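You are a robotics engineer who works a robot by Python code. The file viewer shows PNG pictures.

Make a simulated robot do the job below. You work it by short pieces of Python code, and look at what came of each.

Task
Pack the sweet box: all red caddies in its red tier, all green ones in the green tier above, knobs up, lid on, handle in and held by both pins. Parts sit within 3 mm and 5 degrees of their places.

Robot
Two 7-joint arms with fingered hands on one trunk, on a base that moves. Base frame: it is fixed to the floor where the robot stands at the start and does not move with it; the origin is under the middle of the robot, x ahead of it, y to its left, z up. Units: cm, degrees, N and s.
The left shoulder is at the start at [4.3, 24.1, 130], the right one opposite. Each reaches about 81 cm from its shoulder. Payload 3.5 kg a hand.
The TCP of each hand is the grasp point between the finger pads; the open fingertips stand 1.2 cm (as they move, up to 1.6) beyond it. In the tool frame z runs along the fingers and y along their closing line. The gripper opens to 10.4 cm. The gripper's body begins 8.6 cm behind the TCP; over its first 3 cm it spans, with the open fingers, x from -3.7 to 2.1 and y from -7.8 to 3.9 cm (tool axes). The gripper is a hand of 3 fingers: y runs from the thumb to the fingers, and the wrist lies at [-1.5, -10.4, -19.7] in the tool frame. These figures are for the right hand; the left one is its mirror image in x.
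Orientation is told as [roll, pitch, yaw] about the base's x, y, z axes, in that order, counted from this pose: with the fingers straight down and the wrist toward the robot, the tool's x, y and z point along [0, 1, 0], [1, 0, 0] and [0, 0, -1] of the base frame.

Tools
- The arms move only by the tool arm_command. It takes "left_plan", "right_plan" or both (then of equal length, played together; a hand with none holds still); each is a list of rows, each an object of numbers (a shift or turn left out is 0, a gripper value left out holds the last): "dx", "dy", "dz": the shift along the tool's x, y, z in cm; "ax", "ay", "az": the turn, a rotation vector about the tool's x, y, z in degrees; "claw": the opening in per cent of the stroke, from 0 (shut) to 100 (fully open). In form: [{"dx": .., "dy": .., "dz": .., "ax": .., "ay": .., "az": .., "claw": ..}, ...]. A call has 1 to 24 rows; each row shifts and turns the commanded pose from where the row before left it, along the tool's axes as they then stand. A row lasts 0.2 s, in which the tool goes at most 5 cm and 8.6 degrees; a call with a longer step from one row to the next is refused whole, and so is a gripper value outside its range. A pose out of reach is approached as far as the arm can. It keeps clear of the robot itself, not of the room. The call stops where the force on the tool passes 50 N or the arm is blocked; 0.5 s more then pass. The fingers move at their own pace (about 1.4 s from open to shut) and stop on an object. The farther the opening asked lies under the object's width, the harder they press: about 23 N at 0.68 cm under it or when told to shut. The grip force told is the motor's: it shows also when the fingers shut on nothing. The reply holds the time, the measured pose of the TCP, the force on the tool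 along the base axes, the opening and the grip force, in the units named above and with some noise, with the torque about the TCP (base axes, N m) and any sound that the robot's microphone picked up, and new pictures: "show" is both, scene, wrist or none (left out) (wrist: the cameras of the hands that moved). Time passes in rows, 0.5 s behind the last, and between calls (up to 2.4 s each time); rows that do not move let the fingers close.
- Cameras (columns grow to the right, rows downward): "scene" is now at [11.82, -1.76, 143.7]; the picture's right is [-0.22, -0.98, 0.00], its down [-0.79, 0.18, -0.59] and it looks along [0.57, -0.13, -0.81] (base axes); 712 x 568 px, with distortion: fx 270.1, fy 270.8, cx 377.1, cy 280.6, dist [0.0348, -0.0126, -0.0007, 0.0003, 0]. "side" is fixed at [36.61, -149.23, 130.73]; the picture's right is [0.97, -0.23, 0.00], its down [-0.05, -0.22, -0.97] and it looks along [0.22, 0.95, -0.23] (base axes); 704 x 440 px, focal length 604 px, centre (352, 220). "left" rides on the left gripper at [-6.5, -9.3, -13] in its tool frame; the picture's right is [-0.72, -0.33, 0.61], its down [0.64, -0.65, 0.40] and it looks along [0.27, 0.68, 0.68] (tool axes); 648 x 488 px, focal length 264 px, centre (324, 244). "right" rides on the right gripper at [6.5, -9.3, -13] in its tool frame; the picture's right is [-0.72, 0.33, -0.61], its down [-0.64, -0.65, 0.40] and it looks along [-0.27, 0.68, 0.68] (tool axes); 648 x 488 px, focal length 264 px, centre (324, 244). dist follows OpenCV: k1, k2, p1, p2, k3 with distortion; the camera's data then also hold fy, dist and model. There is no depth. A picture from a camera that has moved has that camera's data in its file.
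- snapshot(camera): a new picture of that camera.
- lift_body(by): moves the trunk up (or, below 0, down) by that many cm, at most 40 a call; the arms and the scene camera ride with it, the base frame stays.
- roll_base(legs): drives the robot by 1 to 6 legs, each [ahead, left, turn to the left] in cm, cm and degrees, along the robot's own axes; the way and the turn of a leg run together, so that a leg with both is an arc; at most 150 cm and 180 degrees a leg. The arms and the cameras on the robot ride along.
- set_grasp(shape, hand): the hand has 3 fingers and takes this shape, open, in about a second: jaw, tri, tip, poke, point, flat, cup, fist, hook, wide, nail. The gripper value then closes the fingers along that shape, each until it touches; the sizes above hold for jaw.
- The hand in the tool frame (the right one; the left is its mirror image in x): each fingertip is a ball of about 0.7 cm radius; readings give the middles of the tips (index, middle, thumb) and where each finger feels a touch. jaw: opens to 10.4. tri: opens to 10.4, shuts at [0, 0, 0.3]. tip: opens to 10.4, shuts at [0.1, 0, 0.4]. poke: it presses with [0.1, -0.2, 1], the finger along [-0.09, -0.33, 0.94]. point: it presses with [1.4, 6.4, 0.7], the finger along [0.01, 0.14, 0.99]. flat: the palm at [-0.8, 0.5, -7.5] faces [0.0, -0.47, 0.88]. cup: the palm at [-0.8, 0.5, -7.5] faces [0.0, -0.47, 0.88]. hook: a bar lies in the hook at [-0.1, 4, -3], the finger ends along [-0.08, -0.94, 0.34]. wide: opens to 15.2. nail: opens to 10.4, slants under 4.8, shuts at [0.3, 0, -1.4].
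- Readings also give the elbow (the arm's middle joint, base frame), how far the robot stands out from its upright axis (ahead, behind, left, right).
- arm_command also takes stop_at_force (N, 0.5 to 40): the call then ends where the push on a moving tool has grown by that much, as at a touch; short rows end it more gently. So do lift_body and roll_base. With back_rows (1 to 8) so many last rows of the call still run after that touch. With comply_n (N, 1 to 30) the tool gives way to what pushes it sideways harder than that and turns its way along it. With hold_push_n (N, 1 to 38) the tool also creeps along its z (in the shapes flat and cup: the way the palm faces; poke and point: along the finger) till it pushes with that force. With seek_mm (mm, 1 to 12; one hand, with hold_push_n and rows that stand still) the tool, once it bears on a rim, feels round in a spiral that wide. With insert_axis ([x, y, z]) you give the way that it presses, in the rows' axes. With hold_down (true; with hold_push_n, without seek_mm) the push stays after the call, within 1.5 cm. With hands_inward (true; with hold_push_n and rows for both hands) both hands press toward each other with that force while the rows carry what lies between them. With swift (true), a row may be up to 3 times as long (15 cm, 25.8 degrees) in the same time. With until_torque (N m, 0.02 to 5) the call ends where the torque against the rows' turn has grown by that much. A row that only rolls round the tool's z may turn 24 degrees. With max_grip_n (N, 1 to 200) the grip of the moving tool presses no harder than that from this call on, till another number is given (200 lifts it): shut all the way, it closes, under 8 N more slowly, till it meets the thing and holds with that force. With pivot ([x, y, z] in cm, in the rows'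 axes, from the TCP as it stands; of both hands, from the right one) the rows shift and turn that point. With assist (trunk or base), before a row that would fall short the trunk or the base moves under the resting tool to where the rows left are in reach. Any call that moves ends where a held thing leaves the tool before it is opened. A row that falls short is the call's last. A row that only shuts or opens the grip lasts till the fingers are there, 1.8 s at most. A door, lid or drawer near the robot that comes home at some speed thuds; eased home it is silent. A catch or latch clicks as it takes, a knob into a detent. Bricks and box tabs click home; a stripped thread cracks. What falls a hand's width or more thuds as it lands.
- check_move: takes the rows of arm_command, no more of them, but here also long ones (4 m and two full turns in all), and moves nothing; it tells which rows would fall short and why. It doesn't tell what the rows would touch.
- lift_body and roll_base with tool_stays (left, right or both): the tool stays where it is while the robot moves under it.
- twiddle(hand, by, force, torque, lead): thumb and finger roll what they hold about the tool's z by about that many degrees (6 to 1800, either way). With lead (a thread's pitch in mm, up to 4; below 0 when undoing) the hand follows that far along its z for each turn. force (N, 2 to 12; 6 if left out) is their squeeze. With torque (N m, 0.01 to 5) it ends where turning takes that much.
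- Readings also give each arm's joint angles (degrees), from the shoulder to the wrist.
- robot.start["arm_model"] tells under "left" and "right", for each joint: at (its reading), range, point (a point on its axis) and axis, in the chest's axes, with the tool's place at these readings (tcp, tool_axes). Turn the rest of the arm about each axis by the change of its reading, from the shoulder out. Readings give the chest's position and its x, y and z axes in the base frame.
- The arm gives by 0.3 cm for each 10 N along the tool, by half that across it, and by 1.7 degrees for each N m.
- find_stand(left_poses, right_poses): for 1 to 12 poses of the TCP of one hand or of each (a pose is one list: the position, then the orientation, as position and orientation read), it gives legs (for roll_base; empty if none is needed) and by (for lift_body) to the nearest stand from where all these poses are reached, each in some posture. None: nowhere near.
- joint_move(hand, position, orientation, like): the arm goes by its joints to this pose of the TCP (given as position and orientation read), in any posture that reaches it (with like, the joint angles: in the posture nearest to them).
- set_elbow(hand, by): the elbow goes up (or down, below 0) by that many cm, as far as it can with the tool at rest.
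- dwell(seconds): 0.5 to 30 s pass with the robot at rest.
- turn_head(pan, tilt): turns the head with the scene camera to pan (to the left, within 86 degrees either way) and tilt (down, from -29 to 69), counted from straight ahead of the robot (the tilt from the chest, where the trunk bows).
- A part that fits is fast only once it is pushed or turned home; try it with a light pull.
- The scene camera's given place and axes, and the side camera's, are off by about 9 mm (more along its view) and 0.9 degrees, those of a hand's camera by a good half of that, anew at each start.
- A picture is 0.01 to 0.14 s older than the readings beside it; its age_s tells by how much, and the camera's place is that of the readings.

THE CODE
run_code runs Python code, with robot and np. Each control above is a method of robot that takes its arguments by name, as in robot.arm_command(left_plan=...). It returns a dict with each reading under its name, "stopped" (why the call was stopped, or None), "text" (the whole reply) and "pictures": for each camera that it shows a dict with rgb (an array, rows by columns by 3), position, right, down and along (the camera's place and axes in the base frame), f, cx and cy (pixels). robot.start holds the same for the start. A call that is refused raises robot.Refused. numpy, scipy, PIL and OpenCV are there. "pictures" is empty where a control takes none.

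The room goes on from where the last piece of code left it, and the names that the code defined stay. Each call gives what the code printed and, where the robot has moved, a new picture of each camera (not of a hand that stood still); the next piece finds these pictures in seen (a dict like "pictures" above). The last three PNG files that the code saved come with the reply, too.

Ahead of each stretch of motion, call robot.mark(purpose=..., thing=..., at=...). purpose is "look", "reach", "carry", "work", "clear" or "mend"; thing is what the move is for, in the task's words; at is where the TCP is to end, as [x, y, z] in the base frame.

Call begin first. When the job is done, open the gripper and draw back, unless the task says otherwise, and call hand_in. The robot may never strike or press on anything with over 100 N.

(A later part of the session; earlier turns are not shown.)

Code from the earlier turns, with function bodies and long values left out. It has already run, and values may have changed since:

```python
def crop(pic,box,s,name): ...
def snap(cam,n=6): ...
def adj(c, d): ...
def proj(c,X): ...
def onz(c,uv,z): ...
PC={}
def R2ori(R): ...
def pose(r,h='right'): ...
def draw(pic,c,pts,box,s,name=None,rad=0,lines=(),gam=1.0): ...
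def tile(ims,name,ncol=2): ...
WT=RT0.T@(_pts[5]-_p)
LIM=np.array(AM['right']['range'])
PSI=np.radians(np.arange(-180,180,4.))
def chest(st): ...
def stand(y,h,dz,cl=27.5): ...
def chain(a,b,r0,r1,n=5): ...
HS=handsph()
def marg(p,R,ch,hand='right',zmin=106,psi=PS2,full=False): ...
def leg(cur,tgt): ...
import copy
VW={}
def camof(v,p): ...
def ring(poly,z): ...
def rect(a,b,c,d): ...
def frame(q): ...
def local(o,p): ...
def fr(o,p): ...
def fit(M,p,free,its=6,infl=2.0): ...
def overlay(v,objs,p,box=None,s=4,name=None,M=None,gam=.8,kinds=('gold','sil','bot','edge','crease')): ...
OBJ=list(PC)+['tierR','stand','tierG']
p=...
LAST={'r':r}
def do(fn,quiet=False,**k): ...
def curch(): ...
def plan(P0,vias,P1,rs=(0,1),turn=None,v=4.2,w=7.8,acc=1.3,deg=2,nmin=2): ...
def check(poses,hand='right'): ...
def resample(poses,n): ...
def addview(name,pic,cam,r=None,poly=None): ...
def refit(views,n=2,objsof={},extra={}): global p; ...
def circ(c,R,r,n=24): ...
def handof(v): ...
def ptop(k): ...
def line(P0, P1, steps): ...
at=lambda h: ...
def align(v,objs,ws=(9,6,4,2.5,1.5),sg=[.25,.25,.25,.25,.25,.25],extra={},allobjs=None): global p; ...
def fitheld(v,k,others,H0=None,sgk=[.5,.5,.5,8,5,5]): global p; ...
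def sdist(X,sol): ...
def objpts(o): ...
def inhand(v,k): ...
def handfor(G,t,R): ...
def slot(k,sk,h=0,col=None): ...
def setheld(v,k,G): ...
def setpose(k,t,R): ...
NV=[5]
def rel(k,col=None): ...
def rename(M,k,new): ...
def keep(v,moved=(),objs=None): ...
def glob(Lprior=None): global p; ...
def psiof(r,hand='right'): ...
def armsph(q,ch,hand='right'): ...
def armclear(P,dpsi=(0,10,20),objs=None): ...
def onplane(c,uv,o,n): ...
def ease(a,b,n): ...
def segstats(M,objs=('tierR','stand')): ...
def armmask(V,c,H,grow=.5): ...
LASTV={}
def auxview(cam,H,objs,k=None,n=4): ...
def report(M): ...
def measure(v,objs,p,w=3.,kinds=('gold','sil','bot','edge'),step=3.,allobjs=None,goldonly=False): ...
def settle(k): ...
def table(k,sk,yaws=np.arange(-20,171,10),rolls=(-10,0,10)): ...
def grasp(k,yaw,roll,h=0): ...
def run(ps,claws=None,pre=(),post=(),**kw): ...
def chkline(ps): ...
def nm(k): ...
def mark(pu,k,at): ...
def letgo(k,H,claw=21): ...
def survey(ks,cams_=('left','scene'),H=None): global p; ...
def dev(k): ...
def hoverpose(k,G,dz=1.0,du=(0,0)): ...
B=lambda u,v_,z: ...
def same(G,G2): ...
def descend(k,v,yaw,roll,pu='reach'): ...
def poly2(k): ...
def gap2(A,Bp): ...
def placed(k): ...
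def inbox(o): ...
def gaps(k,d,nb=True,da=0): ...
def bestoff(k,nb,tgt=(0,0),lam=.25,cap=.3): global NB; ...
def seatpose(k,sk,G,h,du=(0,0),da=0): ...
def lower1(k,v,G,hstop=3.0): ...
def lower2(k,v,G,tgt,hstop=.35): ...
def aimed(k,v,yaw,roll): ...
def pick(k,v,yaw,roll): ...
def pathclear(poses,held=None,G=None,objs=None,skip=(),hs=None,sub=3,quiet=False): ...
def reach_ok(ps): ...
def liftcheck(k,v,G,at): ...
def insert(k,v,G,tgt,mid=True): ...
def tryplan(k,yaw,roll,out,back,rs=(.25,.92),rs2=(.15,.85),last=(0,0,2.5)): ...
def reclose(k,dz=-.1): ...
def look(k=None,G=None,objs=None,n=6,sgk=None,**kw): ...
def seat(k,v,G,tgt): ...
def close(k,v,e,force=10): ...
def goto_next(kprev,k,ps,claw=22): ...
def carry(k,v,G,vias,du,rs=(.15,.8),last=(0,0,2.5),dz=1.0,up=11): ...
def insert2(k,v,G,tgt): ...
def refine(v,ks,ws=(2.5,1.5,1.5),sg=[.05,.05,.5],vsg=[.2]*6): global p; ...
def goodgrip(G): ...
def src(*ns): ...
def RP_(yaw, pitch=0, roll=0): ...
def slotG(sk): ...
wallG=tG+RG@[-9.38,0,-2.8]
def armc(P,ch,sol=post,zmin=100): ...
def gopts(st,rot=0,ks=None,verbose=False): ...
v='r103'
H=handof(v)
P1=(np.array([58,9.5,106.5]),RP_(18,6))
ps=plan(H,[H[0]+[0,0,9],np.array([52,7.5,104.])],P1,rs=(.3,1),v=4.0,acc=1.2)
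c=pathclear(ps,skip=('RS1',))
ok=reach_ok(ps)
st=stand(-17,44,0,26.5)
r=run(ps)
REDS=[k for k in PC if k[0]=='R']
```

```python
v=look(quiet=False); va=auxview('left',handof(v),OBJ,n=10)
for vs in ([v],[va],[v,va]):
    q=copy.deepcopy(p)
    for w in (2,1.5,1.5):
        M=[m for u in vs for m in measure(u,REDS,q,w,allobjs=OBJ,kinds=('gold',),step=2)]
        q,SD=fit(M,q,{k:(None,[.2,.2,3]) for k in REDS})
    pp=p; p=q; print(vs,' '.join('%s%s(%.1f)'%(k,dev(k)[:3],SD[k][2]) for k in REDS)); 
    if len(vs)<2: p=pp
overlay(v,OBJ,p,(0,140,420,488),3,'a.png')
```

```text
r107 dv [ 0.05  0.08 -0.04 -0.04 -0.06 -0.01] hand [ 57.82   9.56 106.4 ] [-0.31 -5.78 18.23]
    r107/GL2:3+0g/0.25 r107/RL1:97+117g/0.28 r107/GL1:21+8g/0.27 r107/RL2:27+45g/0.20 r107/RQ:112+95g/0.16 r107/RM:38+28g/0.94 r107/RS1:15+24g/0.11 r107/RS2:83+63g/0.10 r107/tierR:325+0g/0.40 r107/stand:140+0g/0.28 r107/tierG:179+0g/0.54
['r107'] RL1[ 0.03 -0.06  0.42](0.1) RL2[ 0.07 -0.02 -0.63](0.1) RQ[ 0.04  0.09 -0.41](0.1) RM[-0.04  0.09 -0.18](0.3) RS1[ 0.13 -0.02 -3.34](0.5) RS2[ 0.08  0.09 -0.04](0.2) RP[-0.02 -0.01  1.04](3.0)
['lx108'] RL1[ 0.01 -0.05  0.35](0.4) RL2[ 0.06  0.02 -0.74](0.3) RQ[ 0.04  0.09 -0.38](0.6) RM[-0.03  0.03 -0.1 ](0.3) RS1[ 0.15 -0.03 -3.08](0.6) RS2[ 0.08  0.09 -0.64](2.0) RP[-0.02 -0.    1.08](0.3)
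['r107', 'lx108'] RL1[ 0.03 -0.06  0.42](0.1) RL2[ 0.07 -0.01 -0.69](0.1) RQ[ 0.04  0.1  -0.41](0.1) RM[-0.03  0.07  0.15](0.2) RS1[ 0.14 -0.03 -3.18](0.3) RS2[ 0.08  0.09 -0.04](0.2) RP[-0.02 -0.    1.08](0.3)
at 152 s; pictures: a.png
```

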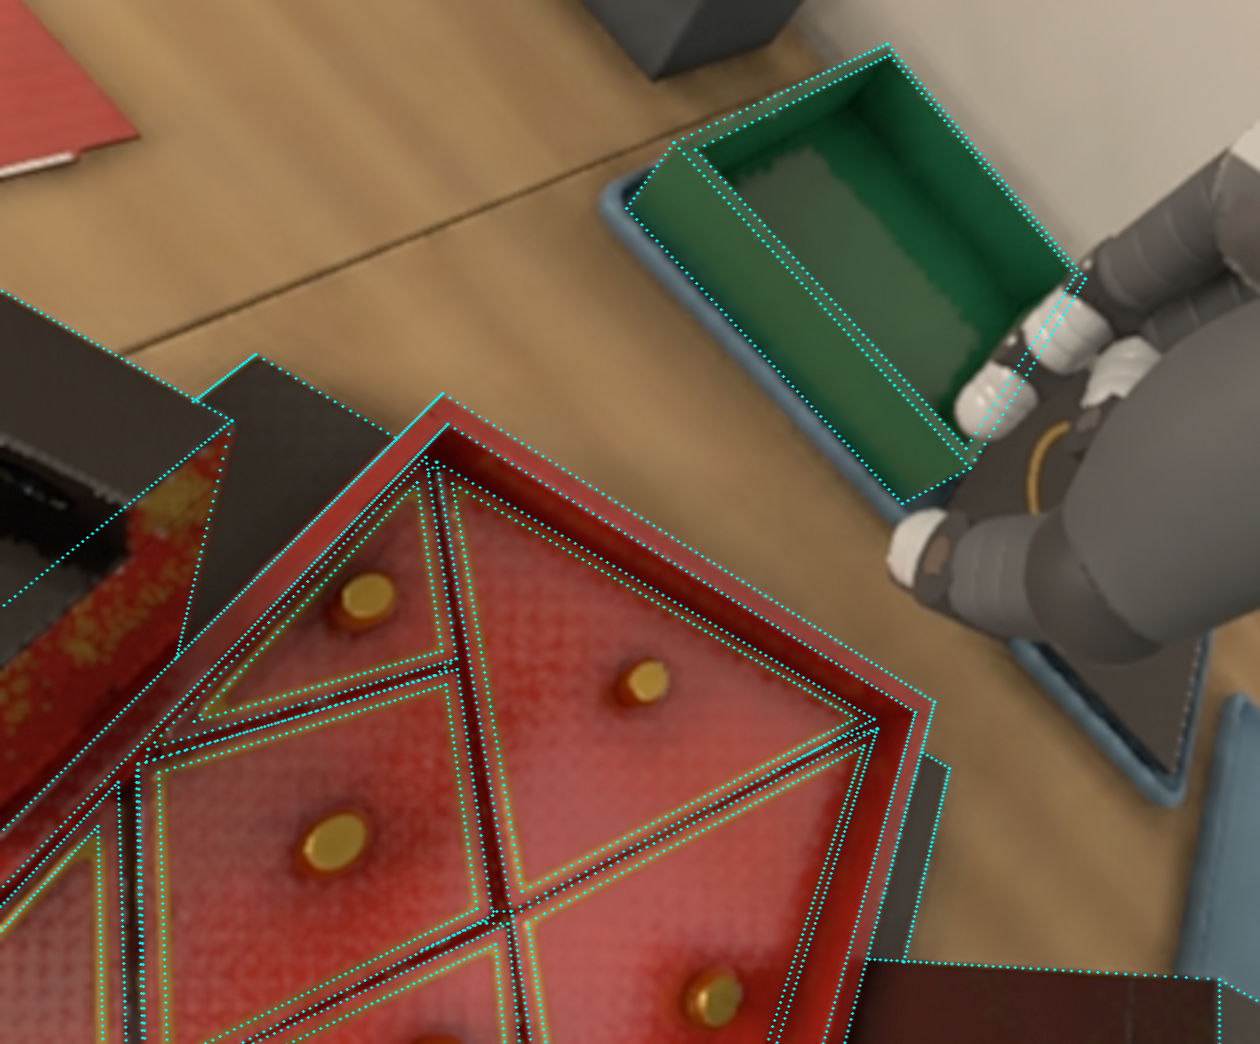

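```python
r=LAST['r']; cur=r['robot x, y, heading']; st=stand(-17,44,0,26.5); lg=leg(cur,st); print(cur,st,lg)
robot.mark(purpose='reach',thing='green tier',at=np.round(wallG,1).tolist())
r=do('roll_base',legs=[lg],tool_stays='both'); print(r['robot x, y, heading'],r['left_position'],r['left_orientation'],r['left_joint angles'],r['left_elbow'])
if not r['stopped']: r=do('set_grasp',shape='jaw',hand='right')
print(psiof(r), r['head pan, tilt'])
```

```text
[8.6, -17.99, 24.9] (np.float64(8.420226135251127), -17, 44, 0) [0.41369770477039663, 0.9223344319788568, 19.1]
roll_base t 155.1 stop None | [57.87, 9.63, 106.26] [0.0, -6.1, 18.2] F [0.2, -0.7, -0.4] open 2.41 grip 0.1 
   q [76.5, 29.4, -78.1, 103.5, 32.7, -99.7, 90.9] elb [55.88, -21.95, 122.16] tips [[0.03, 1.95, 0.37], [-0.88, -0.5, -4.65], [-0.03, -1.92, 0.32]] chest [9.96, -15.38, 130.08]
[8.58, -16.99, 43.8] [26.15, 27.07, 122.2] [0.2, -0.1, 10.3] [93.4, 59.5, -64.6, 121.9, 84.9, -79.0, 29.7] [-9.71, 33.3, 131.38]
set_grasp t 156.0 stop None | [57.87, 9.63, 106.25] [0.0, -6.1, 18.2] F [0.0, -0.2, 1.3] open 9.64 grip 0.1 
   q [76.5, 29.4, -78.1, 103.4, 32.7, -99.7, 90.9] elb [55.53, -21.73, 122.17] tips [[0.43, 5.61, 0.36], [-1.13, 5.13, 0.57], [-0.03, -5.96, 0.27]] chest [9.95, -15.38, 130.08]
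(np.int64(0), np.float64(-78.0)) [-12.6, 54.2]
at 156 s; pictures: scene, right, side
```

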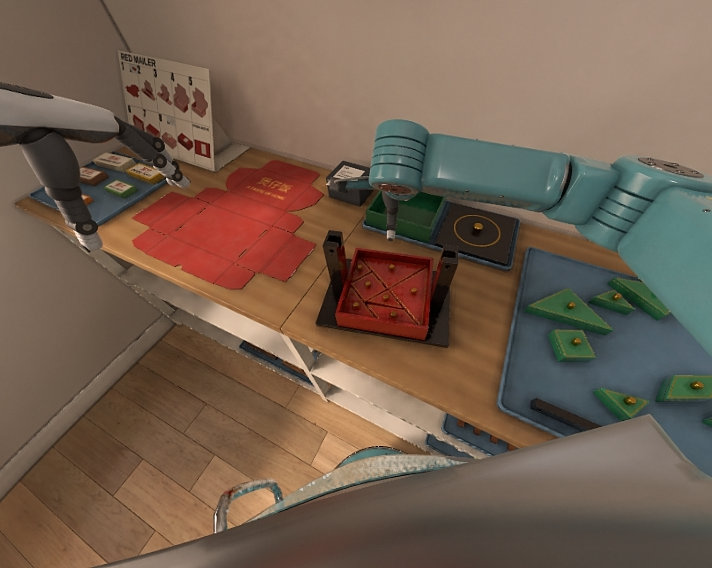

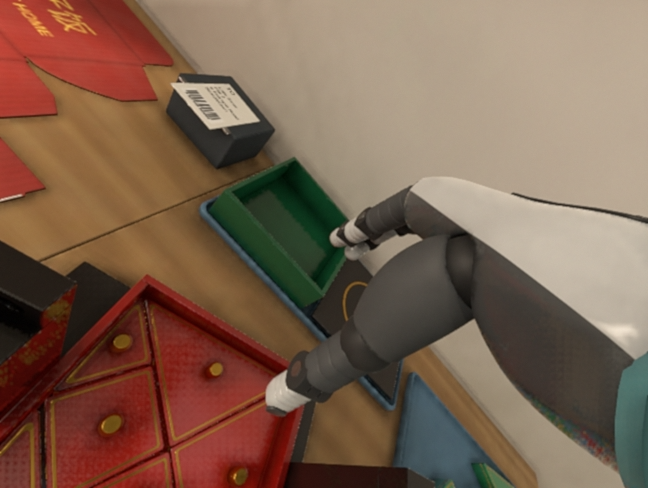

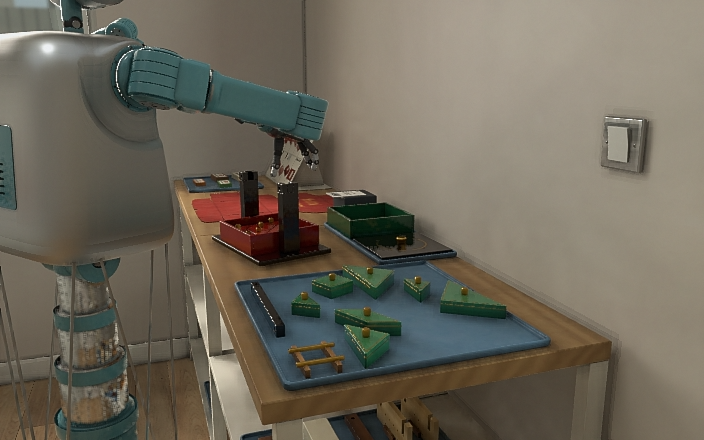

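```python
def handsphJ(g=.35):
    s=chain((.8,-2.7,-9),(.4,-2.7-g*.3,-5.2),1.6,1.1)+chain((.4,-2.7-g*.3,-5.2),(.2,-1.5-g*.8,-2),1.0,.9)+chain((.2,-1.5-g*.8,-2),(0,-.75-g,.3),.85,.7)
    s+=chain((1.2,2.7,-8.3),(.9,2.6+g*.4,-3.9),1.,.9)+chain((.9,2.6+g*.4,-3.9),(.6,.7+g,.38),.85,.7,7)
    s+=chain((-1.8,2.9,-8.3),(-1.5,2.7+g*.4,-3.9),1.,.9)+chain((-1.5,2.7+g*.4,-3.9),(-1.1,.7+g,.38),.85,.7,7)
    for x0,x1 in [(-1.8,-2.0),(-.3,-1.2),(1.1,.3)]: s+=chain((x0,2.7,-8.6),(x1,-5,-11.6),1.1,1.8,7)
    ax=np.array([0,.6,.8]); e2=np.array([0,.8,-.6])
    for t in (6.2,7.6):
        for a in np.arange(0,360,30): s.append(np.r_[WT+ax*t+2.6*(np.cos(np.radians(a))*e2+[np.sin(np.radians(a)),0,0]),1.0])
    s+=[np.r_[WT,5.6],np.r_[WT+ax*3,4.0]]+chain((1,-8,-14.5),(6.5,-9.3,-13),1.2,2.0,4)
    return np.array(s)
HST=HS.copy(); HS=handsphJ(1.5)
v=look('tierG',sgk=[.3,.3,.1,1.5],aux=('left',),quiet=True)
PINJ=np.array([-.03,-.05,.36])
def tgrasp(pitch,depth=2.6,h=0):
    R,t=fr('tierG',p); Rh=RP_(p['tierG'][3],pitch); return t+R@[-9.38,0,-depth+h]-Rh@PINJ,Rh
for pt in (10,14,18):
    Pg=tgrasp(pt); print(pt,Pg[0]); armclear(Pg,(-20,-10,0,10,20),['stand','tierR']); pathclear([tgrasp(pt,h=4.5),Pg],skip=('tierG',))
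overlay(v,OBJ,p,(0,100,420,488),3,'a.png')
```

```text
r109 dv [ 0.12  0.02  0.06  0.07  0.   -0.03] hand [ 57.86   9.61 106.42] [ 0.02 -6.21 18.1 ]
    r109/tierG:176+0g/0.55 lx110/tierG:120+0g/0.24
    tierG [80.39 16.95 93.    7.89] sd [0.06 0.03 0.05 0.2 ] in hand [-0.03 22.11 15.9 ]
10 [71.08 15.69 90.77]
  arm: psi -98 elbz 119 m14 clear 2.4; psi -88 elbz 118 m14 clear 2.1; psi -78 elbz 118 m14 clear 2.0; psi -68 elbz 117 m14 clear 2.1; psi -58 elbz 116 m14 clear 1.9
  hand: 2.0 min stand
14 [71.06 15.69 90.77]
  arm: psi -98 elbz 119 m18 clear 2.2; psi -88 elbz 118 m18 clear 2.1; psi -78 elbz 117 m18 clear 1.8; psi -68 elbz 116 m18 clear 1.4; psi -58 elbz 115 m18 clear 0.9
  hand: 1.7 min stand
18 [71.03 15.68 90.76]
  arm: psi -98 elbz 118 m19 clear 1.9; psi -88 elbz 117 m19 clear 1.4; psi -78 elbz 116 m19 clear 0.9; psi -68 elbz 115 m19 clear 0.4; psi -58 elbz 114 m19 clear -0.0
  hand: 1.4 min stand
at 156 s; pictures: a.png
```

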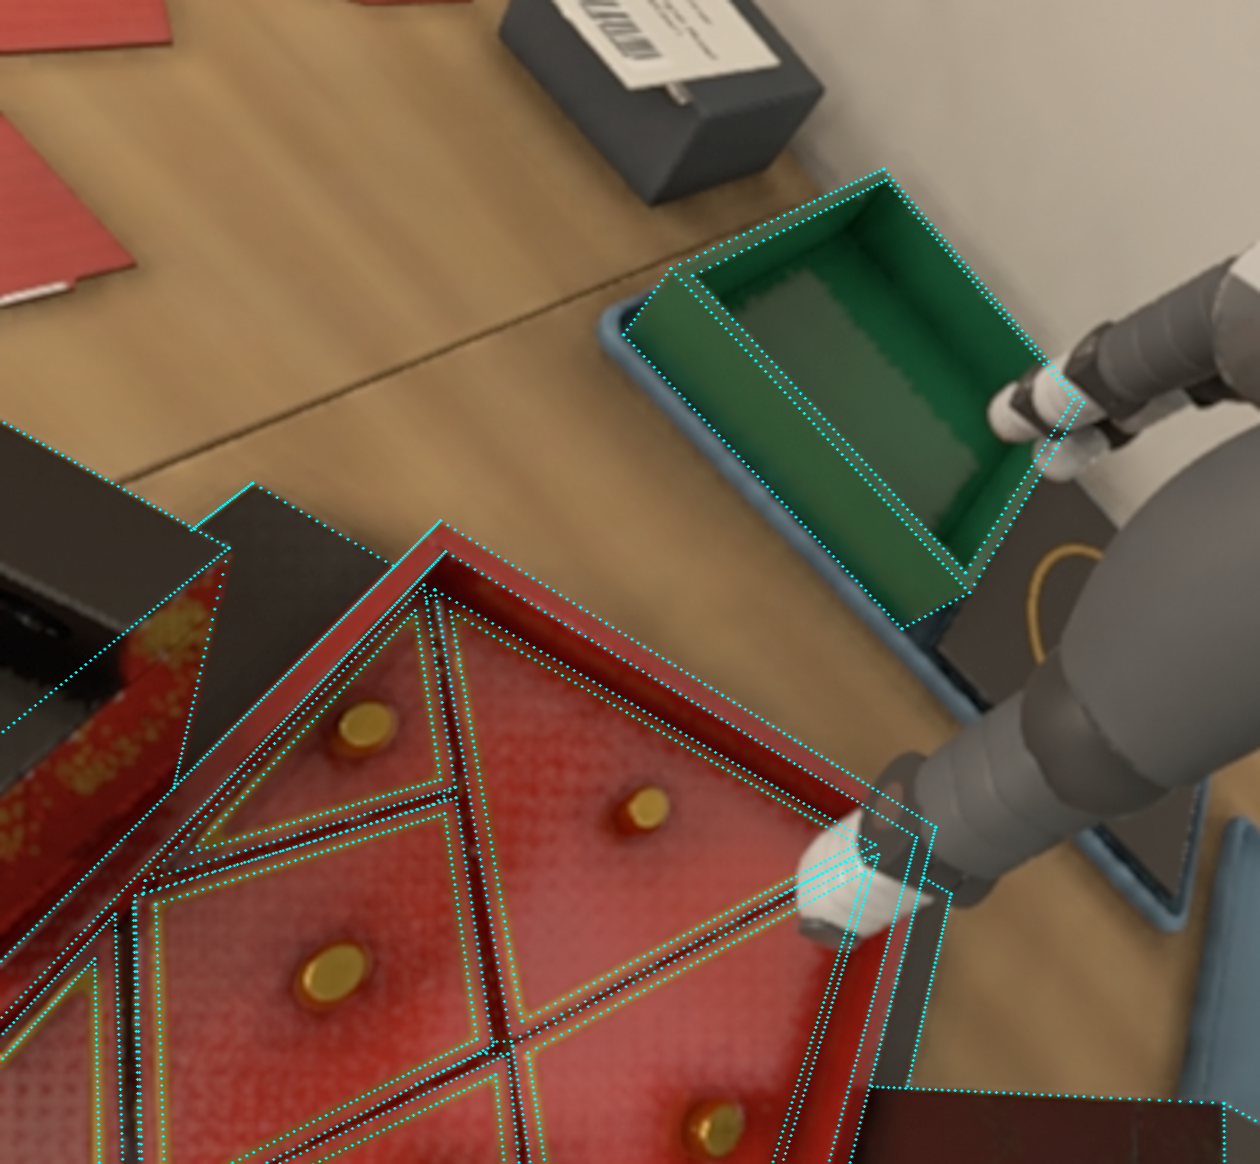

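```python
H=handof(v); Ph=tgrasp(13,2.5,4.4)
ps=plan(H,[Ph[0]+[-2.5,-1,6.5]],Ph,rs=(0,.85),v=4.0,acc=1.2); print(len(ps)); c=pathclear(ps); 
if reach_ok(ps+[tgrasp(13,2.5)]) and c.min()>.5:
    mark('reach','green tier',tgrasp(13,2.5)[0]); r=run(ps,[32]*(len(ps)-1))
    v=look('tierG',sgk=[.2,.2,.1,1.],aux=('left',),quiet=True); print(psiof(r), handof(v)[0]-tgrasp(13,2.5,4.4)[0]); armclear(tgrasp(13,2.5),(-10,0,10,20),['stand','tierR'])
    overlay(v,OBJ,p,(0,60,480,488),3,'a.png')
```

```text
10
  hand: 7.2 7.4 7.1 6.6 4.4 4.2 2.5 1.3 1.1 min tierG
arm_command t 158.2 stop None | [70.93, 15.63, 95.28] [-0.2, -12.9, 7.9] F [0.8, -1.2, -0.4] open 3.29 grip 0.1 
   q [71.4, 11.0, -82.8, 48.7, 20.0, -70.2, 89.3] elb [50.43, -14.2, 118.57] tips [[0.56, 2.42, 0.44], [-1.09, 2.29, 0.36], [-0.05, -2.51, 0.31]] chest [9.94, -15.39, 130.11]
   > right joints allow a turn about the tool's z of: [20.0, -60.0]
r111 dv [ 0.13  0.1  -0.16  0.03  0.06 -0.04] hand [70.97 15.52 95.44] [ -0.2  -13.09   7.92]
    r111/tierG:229+0g/0.21 lx112/tierG:71+0g/0.30
    tierG [80.05 16.85 93.16  7.96] sd [0.02 0.01 0.03 0.09] in hand [0.08 8.43 4.29]
(np.int64(0), np.float64(-79.0)) [ 0.24 -0.06  0.01]
  arm: psi -89 elbz 118 m20 clear 1.9; psi -79 elbz 117 m20 clear 1.9; psi -69 elbz 116 m20 clear 1.7; psi -59 elbz 115 m20 clear 1.3
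at 158 s; pictures: scene, right, side, a.png
```

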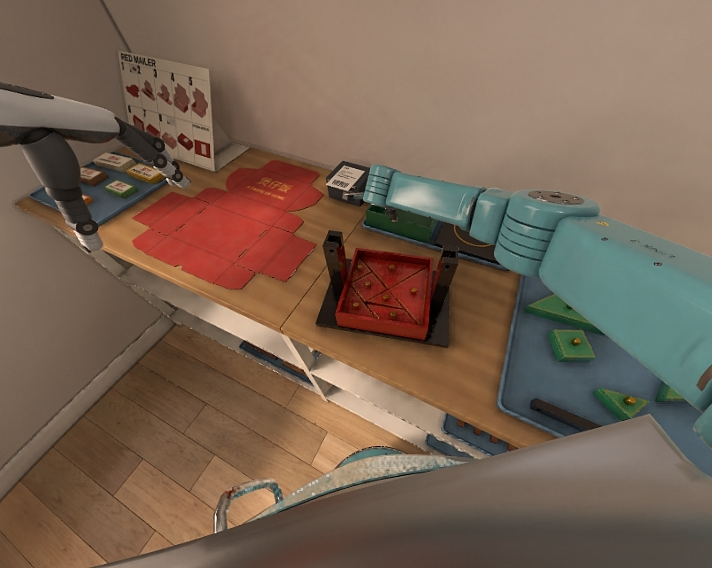

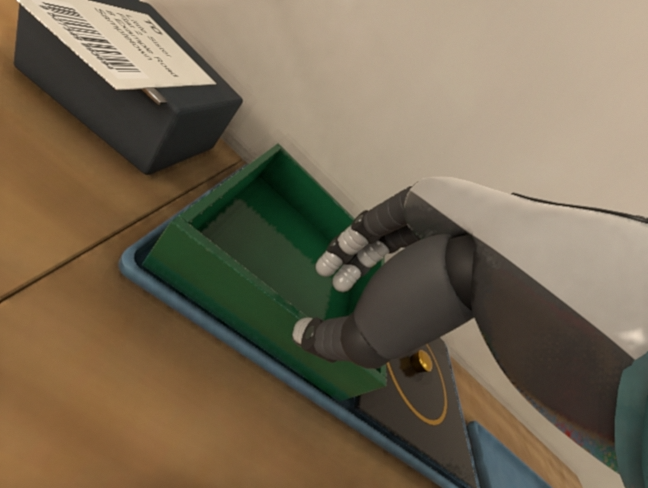

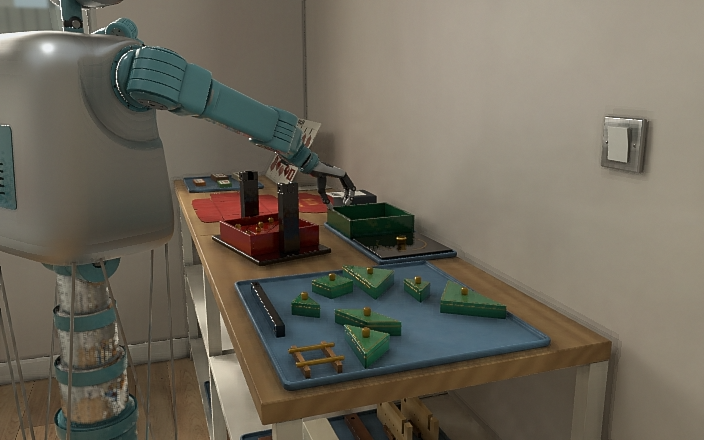

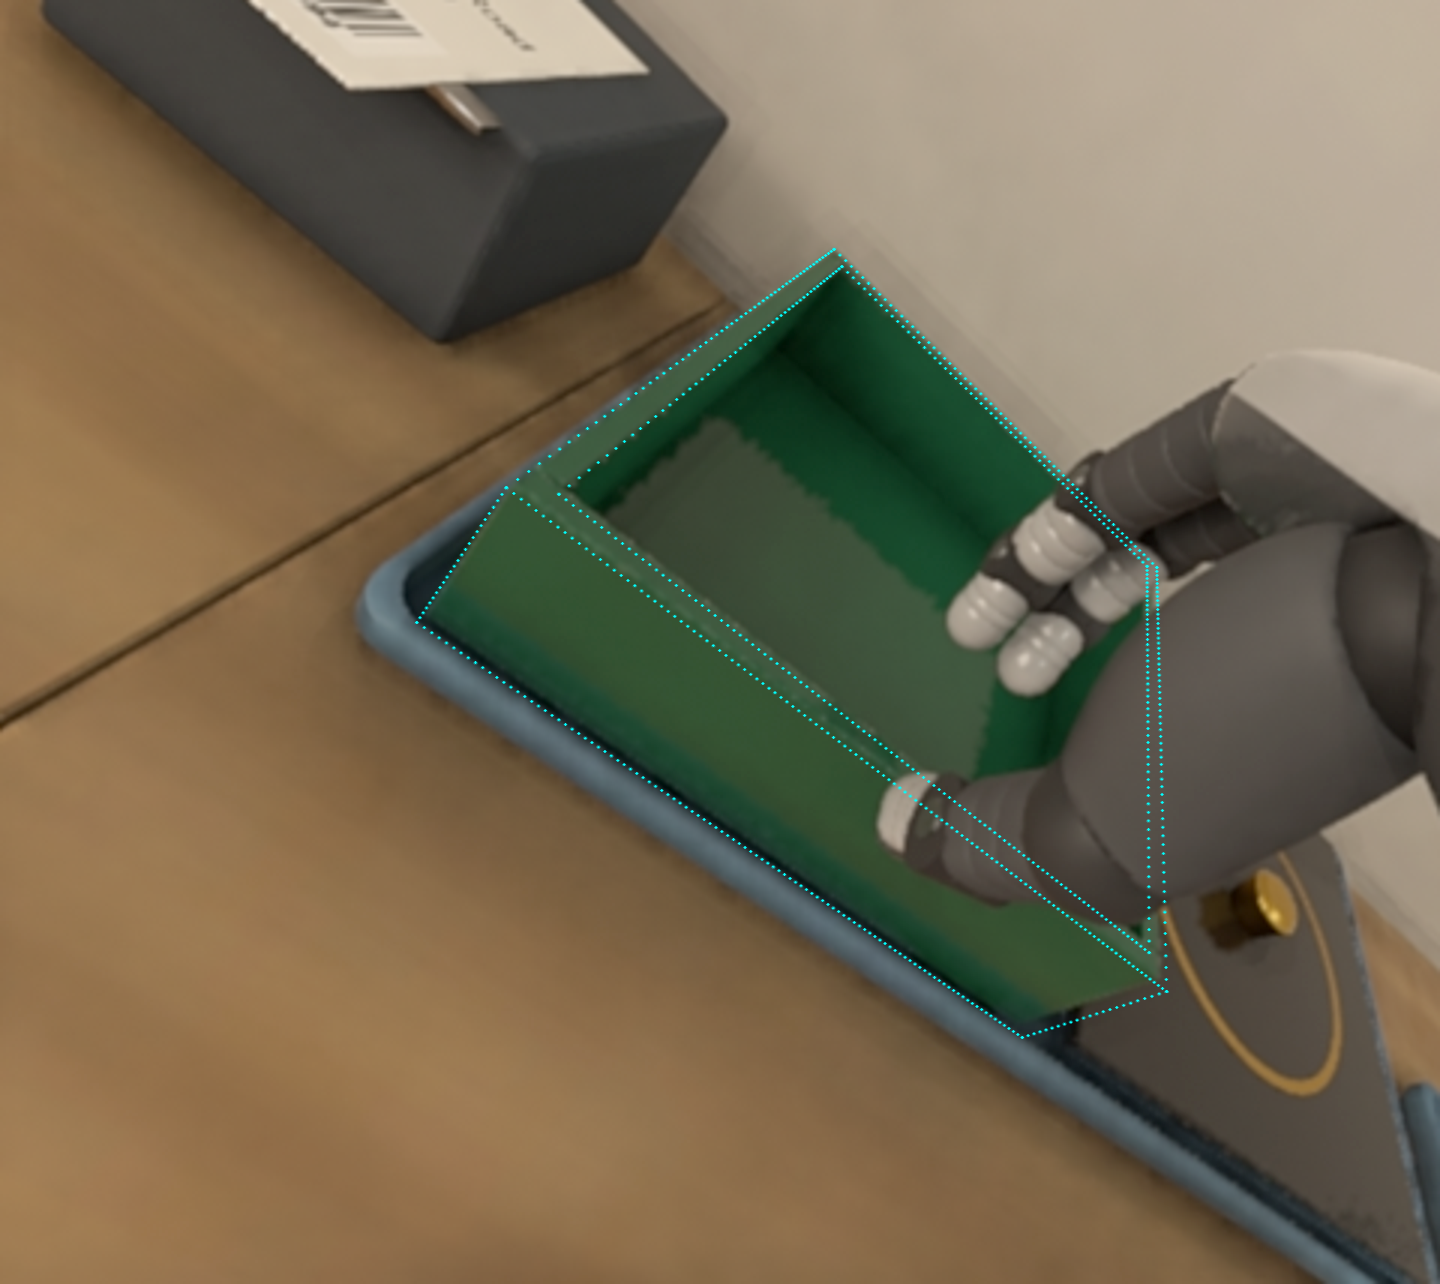

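```python
V=VW[v]; c=camof(v,p)
a=draw(V.pic,c,[],(110,190,230,310),7,gam=.6); b=draw(V.pic,c,[],(300,320,420,440),7,gam=.6); d=draw(V.pic,c,[],(220,130,340,250),7,gam=.6)
e=draw(VW['r109'].pic,c,[],(190,140,370,320),14/3,gam=.6)
tile([a,b,d,e],'a.png')
```

```text
at 158 s; pictures: a.png
```

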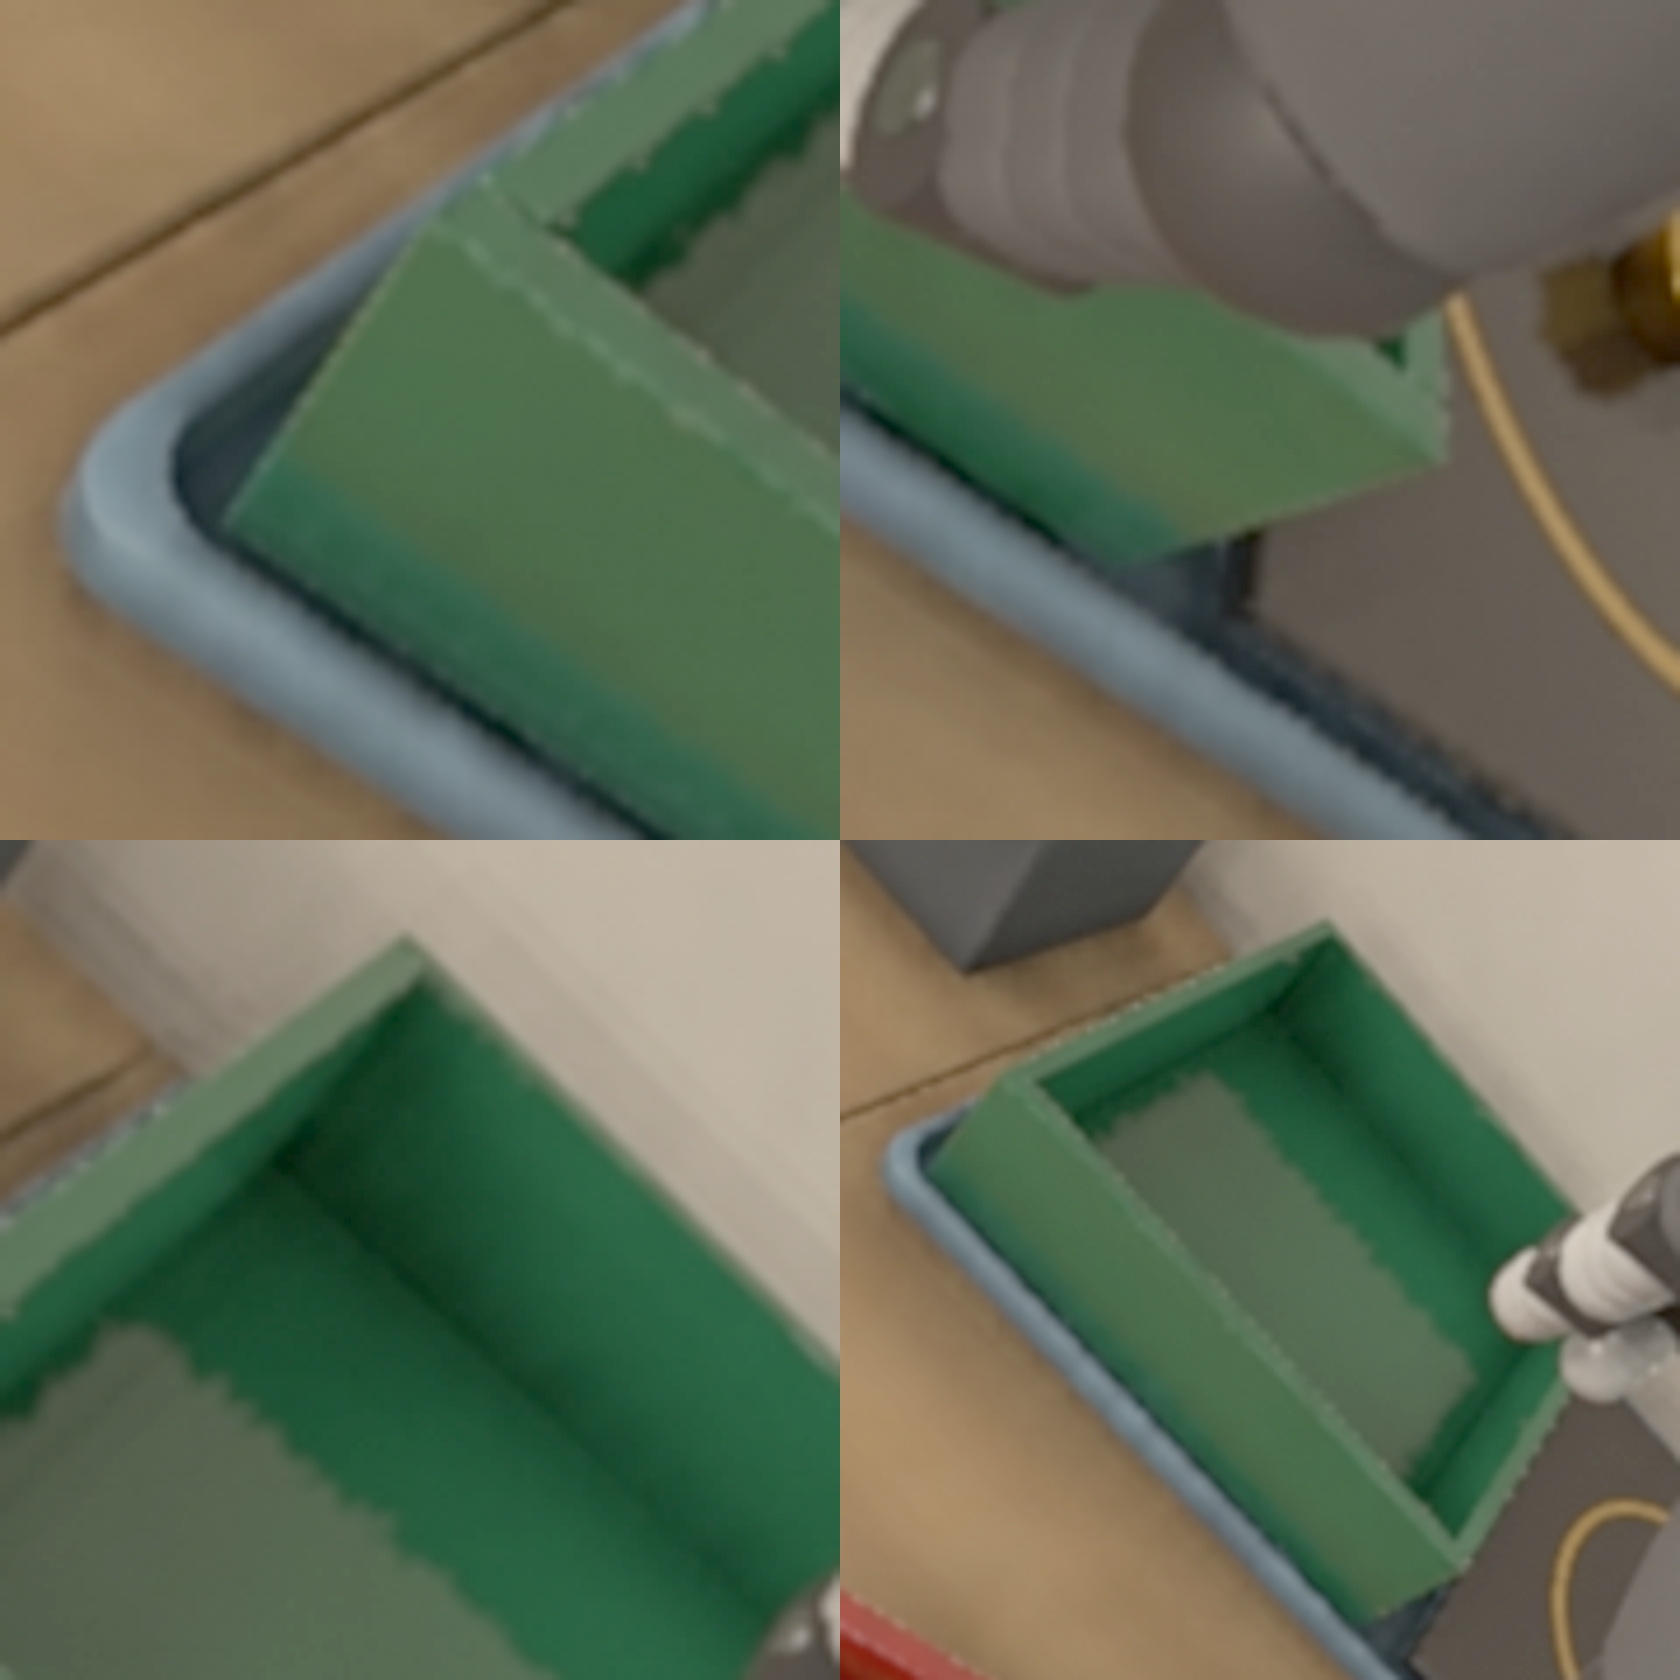

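```python
from scipy.optimize import least_squares
OB={'r111':[((-1,1,0),(171.7,221.1)),((-1,1,-1),(141.7,264.9)),((-1,-1,0),(386.3,385.7)),((-1,-1,-1),(340.7,400.7)),((1,1,0),(278.3,143.4))],
    'r109':[((-1,1,0),(225.4,191.0)),((-1,1,-1),(208.9,210.3)),((1,1,0),(294.4,157.4)),((-1,-1,0),(323.7,296.0)),((-1,-1,-1),(303.1,307.6))]}
def f(x):
    R,t=frame([*x[:4],0,0]); r=[]
    for vv,ob in OB.items():
        c=camof(vv,p) if vv!='r111' else adj(adj(VW[vv].c0,p['m_right']),x[6:12])
        for q,uv in ob: r+=list((proj(c,t+R@(np.array(q)*[x[4],x[4],x[5]]))-uv)/.5)
    return np.r_[r,(x[6:12]-p['v_r109'])/[.1,.1,.1,.15,.15,.15],(x[4]-9.72)/.05]
o=least_squares(f,np.r_[p['tierG'],9.72,5.23,np.zeros(6)]); print(o.x,o.fun)
print(np.sqrt(np.diag(np.linalg.inv(o.jac.T@o.jac))))
c=adj(adj(VW['r111'].c0,p['m_right']),o.x[6:12]); R,t=frame([*o.x[:4],0,0])
print('inner top',R.T@(onz(c,np.array([187.9,222.9]),t[2])-t),'floor corner',R.T@(onplane(c,np.array([259.3,176.4]),t+R@[9.04,0,0],R[:,0])-t))
```

```text
[80.67 16.99 92.88  8.23  9.69  5.07  0.14  0.04  0.15  0.11  0.03 -0.12] [-0.62  0.64  1.57 -0.88  0.2   0.1  -0.09  0.41 -1.52 -0.36 -0.64 -1.9   1.83  1.91  0.46 -1.89  0.21  0.63 -2.07  0.83  0.24  0.17  0.86  0.23  0.18 -0.63 -0.54]
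[0.14 0.04 0.1  0.14 0.04 0.05 0.06 0.05 0.08 0.11 0.12 0.11]
inner top [-8.99  9.06  0.  ] floor corner [ 9.04  8.83 -4.66]
at 158 s; pictures: none, as the robot has not moved
```

```python
p['xdim']=np.array([9.70,9.04,5.05,0.])
_local0=local
def local(o,p):
    if o.startswith('tierG'):
        a,b,H,_=p['xdim']; return [(rect(-a,a,-a,a),-H,0)],ring(rect(-b,b,-b,b),0),'edge'
    return _local0(o,p)
p['tierG']=o.x[:4].copy(); p['v_r111']=o.x[6:12].copy()
vs=['r107','r109','r111','lx108','lx110','lx112']
for w in (1.5,1.5,1.2):
    M=[m for u in vs for m in measure(u,['tierG'],p,w,allobjs=OBJ,step=2)]
    p,SD=fit(M,p,{'tierG':(None,[.3,.3,.2,1]),'xdim':([9.72,9.04,5.05,0],[.03,.03,.1,0]),'v_r111':(p['v_r109'],[.1,.1,.1,.15,.15,.15])})
report(M); print(p['tierG'],p['xdim'],p['v_r111'],SD['tierG'],handof('r111')[0])
overlay('r111',OBJ,p,(100,120,440,420),4,'a.png')
```

```text
r107/tierG:178+0g/0.29 r109/tierG:197+0g/0.23 r111/tierG:393+0g/0.13 lx108/tierG:173+0g/0.22 lx110/tierG:174+0g/0.21 lx112/tierG:113+0g/0.22
[80.65 17.01 92.82  7.89] [9.74 9.04 5.29 0.  ] [ 0.1   0.05  0.08  0.04 -0.06  0.01] [0.06 0.02 0.05 0.09] [71.17 15.56 95.3 ]
at 158 s; pictures: a.png
```

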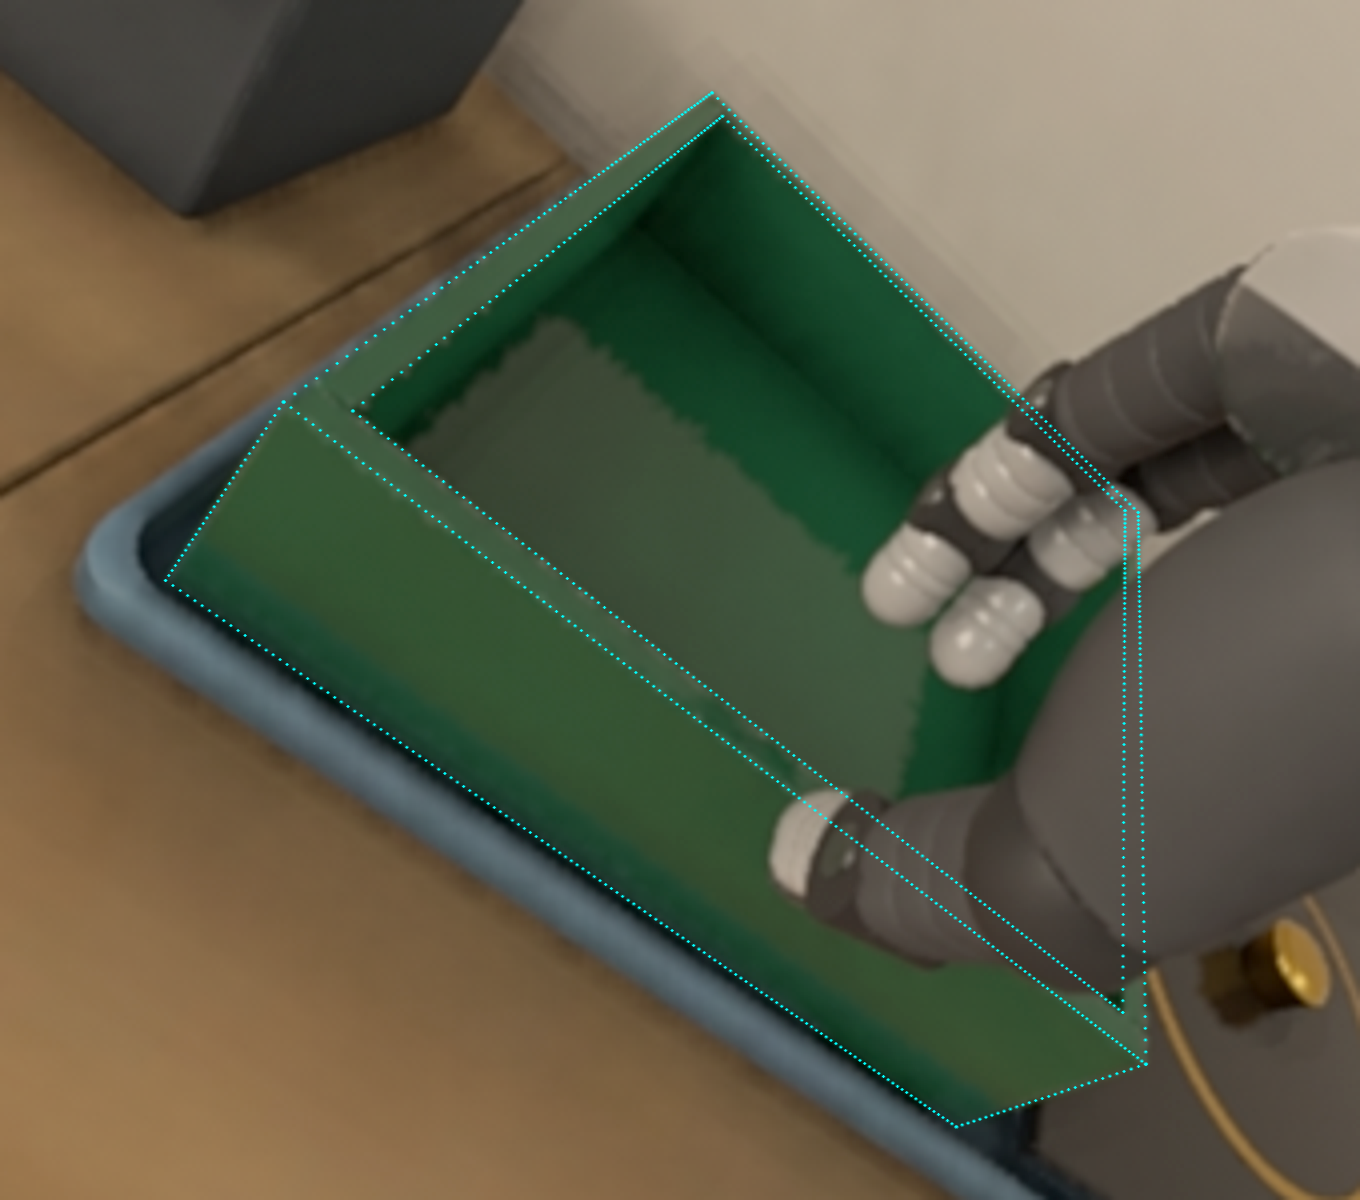

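```python
def lookT(G=None,sg=[.1,.1,.1,1.,2,2],aux=('left',),ws=(2.5,2,1.5,1.5),k='tierG',n=6,poly=None,vsg=.15,wa=(4,2.5,1.5)):
    """right view; the object k (held with G, or resting) fitted with narrow windows"""
    global p
    NV[0]+=1; v='r%d'%NV[0]; addview(v,snap('right',n),'right',LAST['r'],poly); p['v_'+v]=DV.copy()
    if G is not None: setheld(v,k,G)
    oth=[o for o in OBJ if o!=k]; na=0
    for w in wa:
        M=measure(v,oth,p,w,('gold','sil','bot','edge') if w<3 else ('gold','sil'),allobjs=OBJ,goldonly=w>2); na=sum(len(m['I']) for m in M)
        if na>60: p,SD=fit(M,p,{'v_'+v:(DV,[vsg]*6)})
    if G is not None: setheld(v,k,G)
    H=handof(v); print(v,'n',na,'dv',p['v_'+v],'hand',H[0],R2ori(H[1]))
    vs=[v]+[auxview(c,H,OBJ,k) for c in aux]; mu=p[k].copy()
    for w in ws:
        M=[m for u in vs for m in measure(u,[k],p,w,allobjs=OBJ,step=2)]
        p,SD=fit(M,p,{k:(mu,sg[:len(mu)])})
    report(M); print('   ',k,p[k],'sd',SD[k]); return v
DV=np.array([.1,.05,.05,.04,-.03,0])
v='r111'; H=handof(v); Pg=tgrasp(13,2.5)
ps=plan(H,[np.r_[Pg[0][:2],H[0][2]-1.5]],Pg,v=1.2,acc=.6); print(len(ps)); pathclear(ps); armclear(Pg,(-10,0,10),['stand','tierR'])
r=run(ps,stop_at_force=4)
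v=lookT(); H=handof(v); print('err',H[1].T@(tgrasp(13,2.5)[0]-H[0]), psiof(r))
overlay(v,OBJ,p,(80,60,480,420),3,'a.png')
```

```text
7
  hand: 1.3 1.1 1.1 1.1 1.1 1.0 min tierG
  arm: psi -89 elbz 118 m15 clear 2.2; psi -79 elbz 117 m15 clear 2.1; psi -69 elbz 116 m15 clear 1.7
arm_command t 160.6 stop None | [71.08, 15.92, 90.54] [-0.1, -13.0, 7.9] F [-0.1, 0.1, -0.3] open 3.29 grip 0.1 
   q [67.9, 4.6, -83.1, 34.7, 17.3, -61.3, 90.4] elb [47.52, -12.2, 116.87] tips [[0.56, 2.42, 0.44], [-1.09, 2.29, 0.36], [-0.05, -2.51, 0.31]] chest [9.94, -15.38, 130.12]
   > right joints allow a turn about the tool's z of: [10.0, -60.0]
r113 n 0 dv [ 0.1   0.05  0.05  0.04 -0.03  0.  ] hand [71.18 15.88 90.81] [ -0.02 -13.12   7.93]
    r113/tierG:350+0g/0.30 lx114/tierG:85+0g/0.13
    tierG [80.46 16.96 92.98  7.88] sd [0.02 0.01 0.02 0.08]
err [-0.17 -0.06 -0.04] (np.int64(0), np.float64(-79.0))
at 161 s; pictures: scene, right, side, a.png
```

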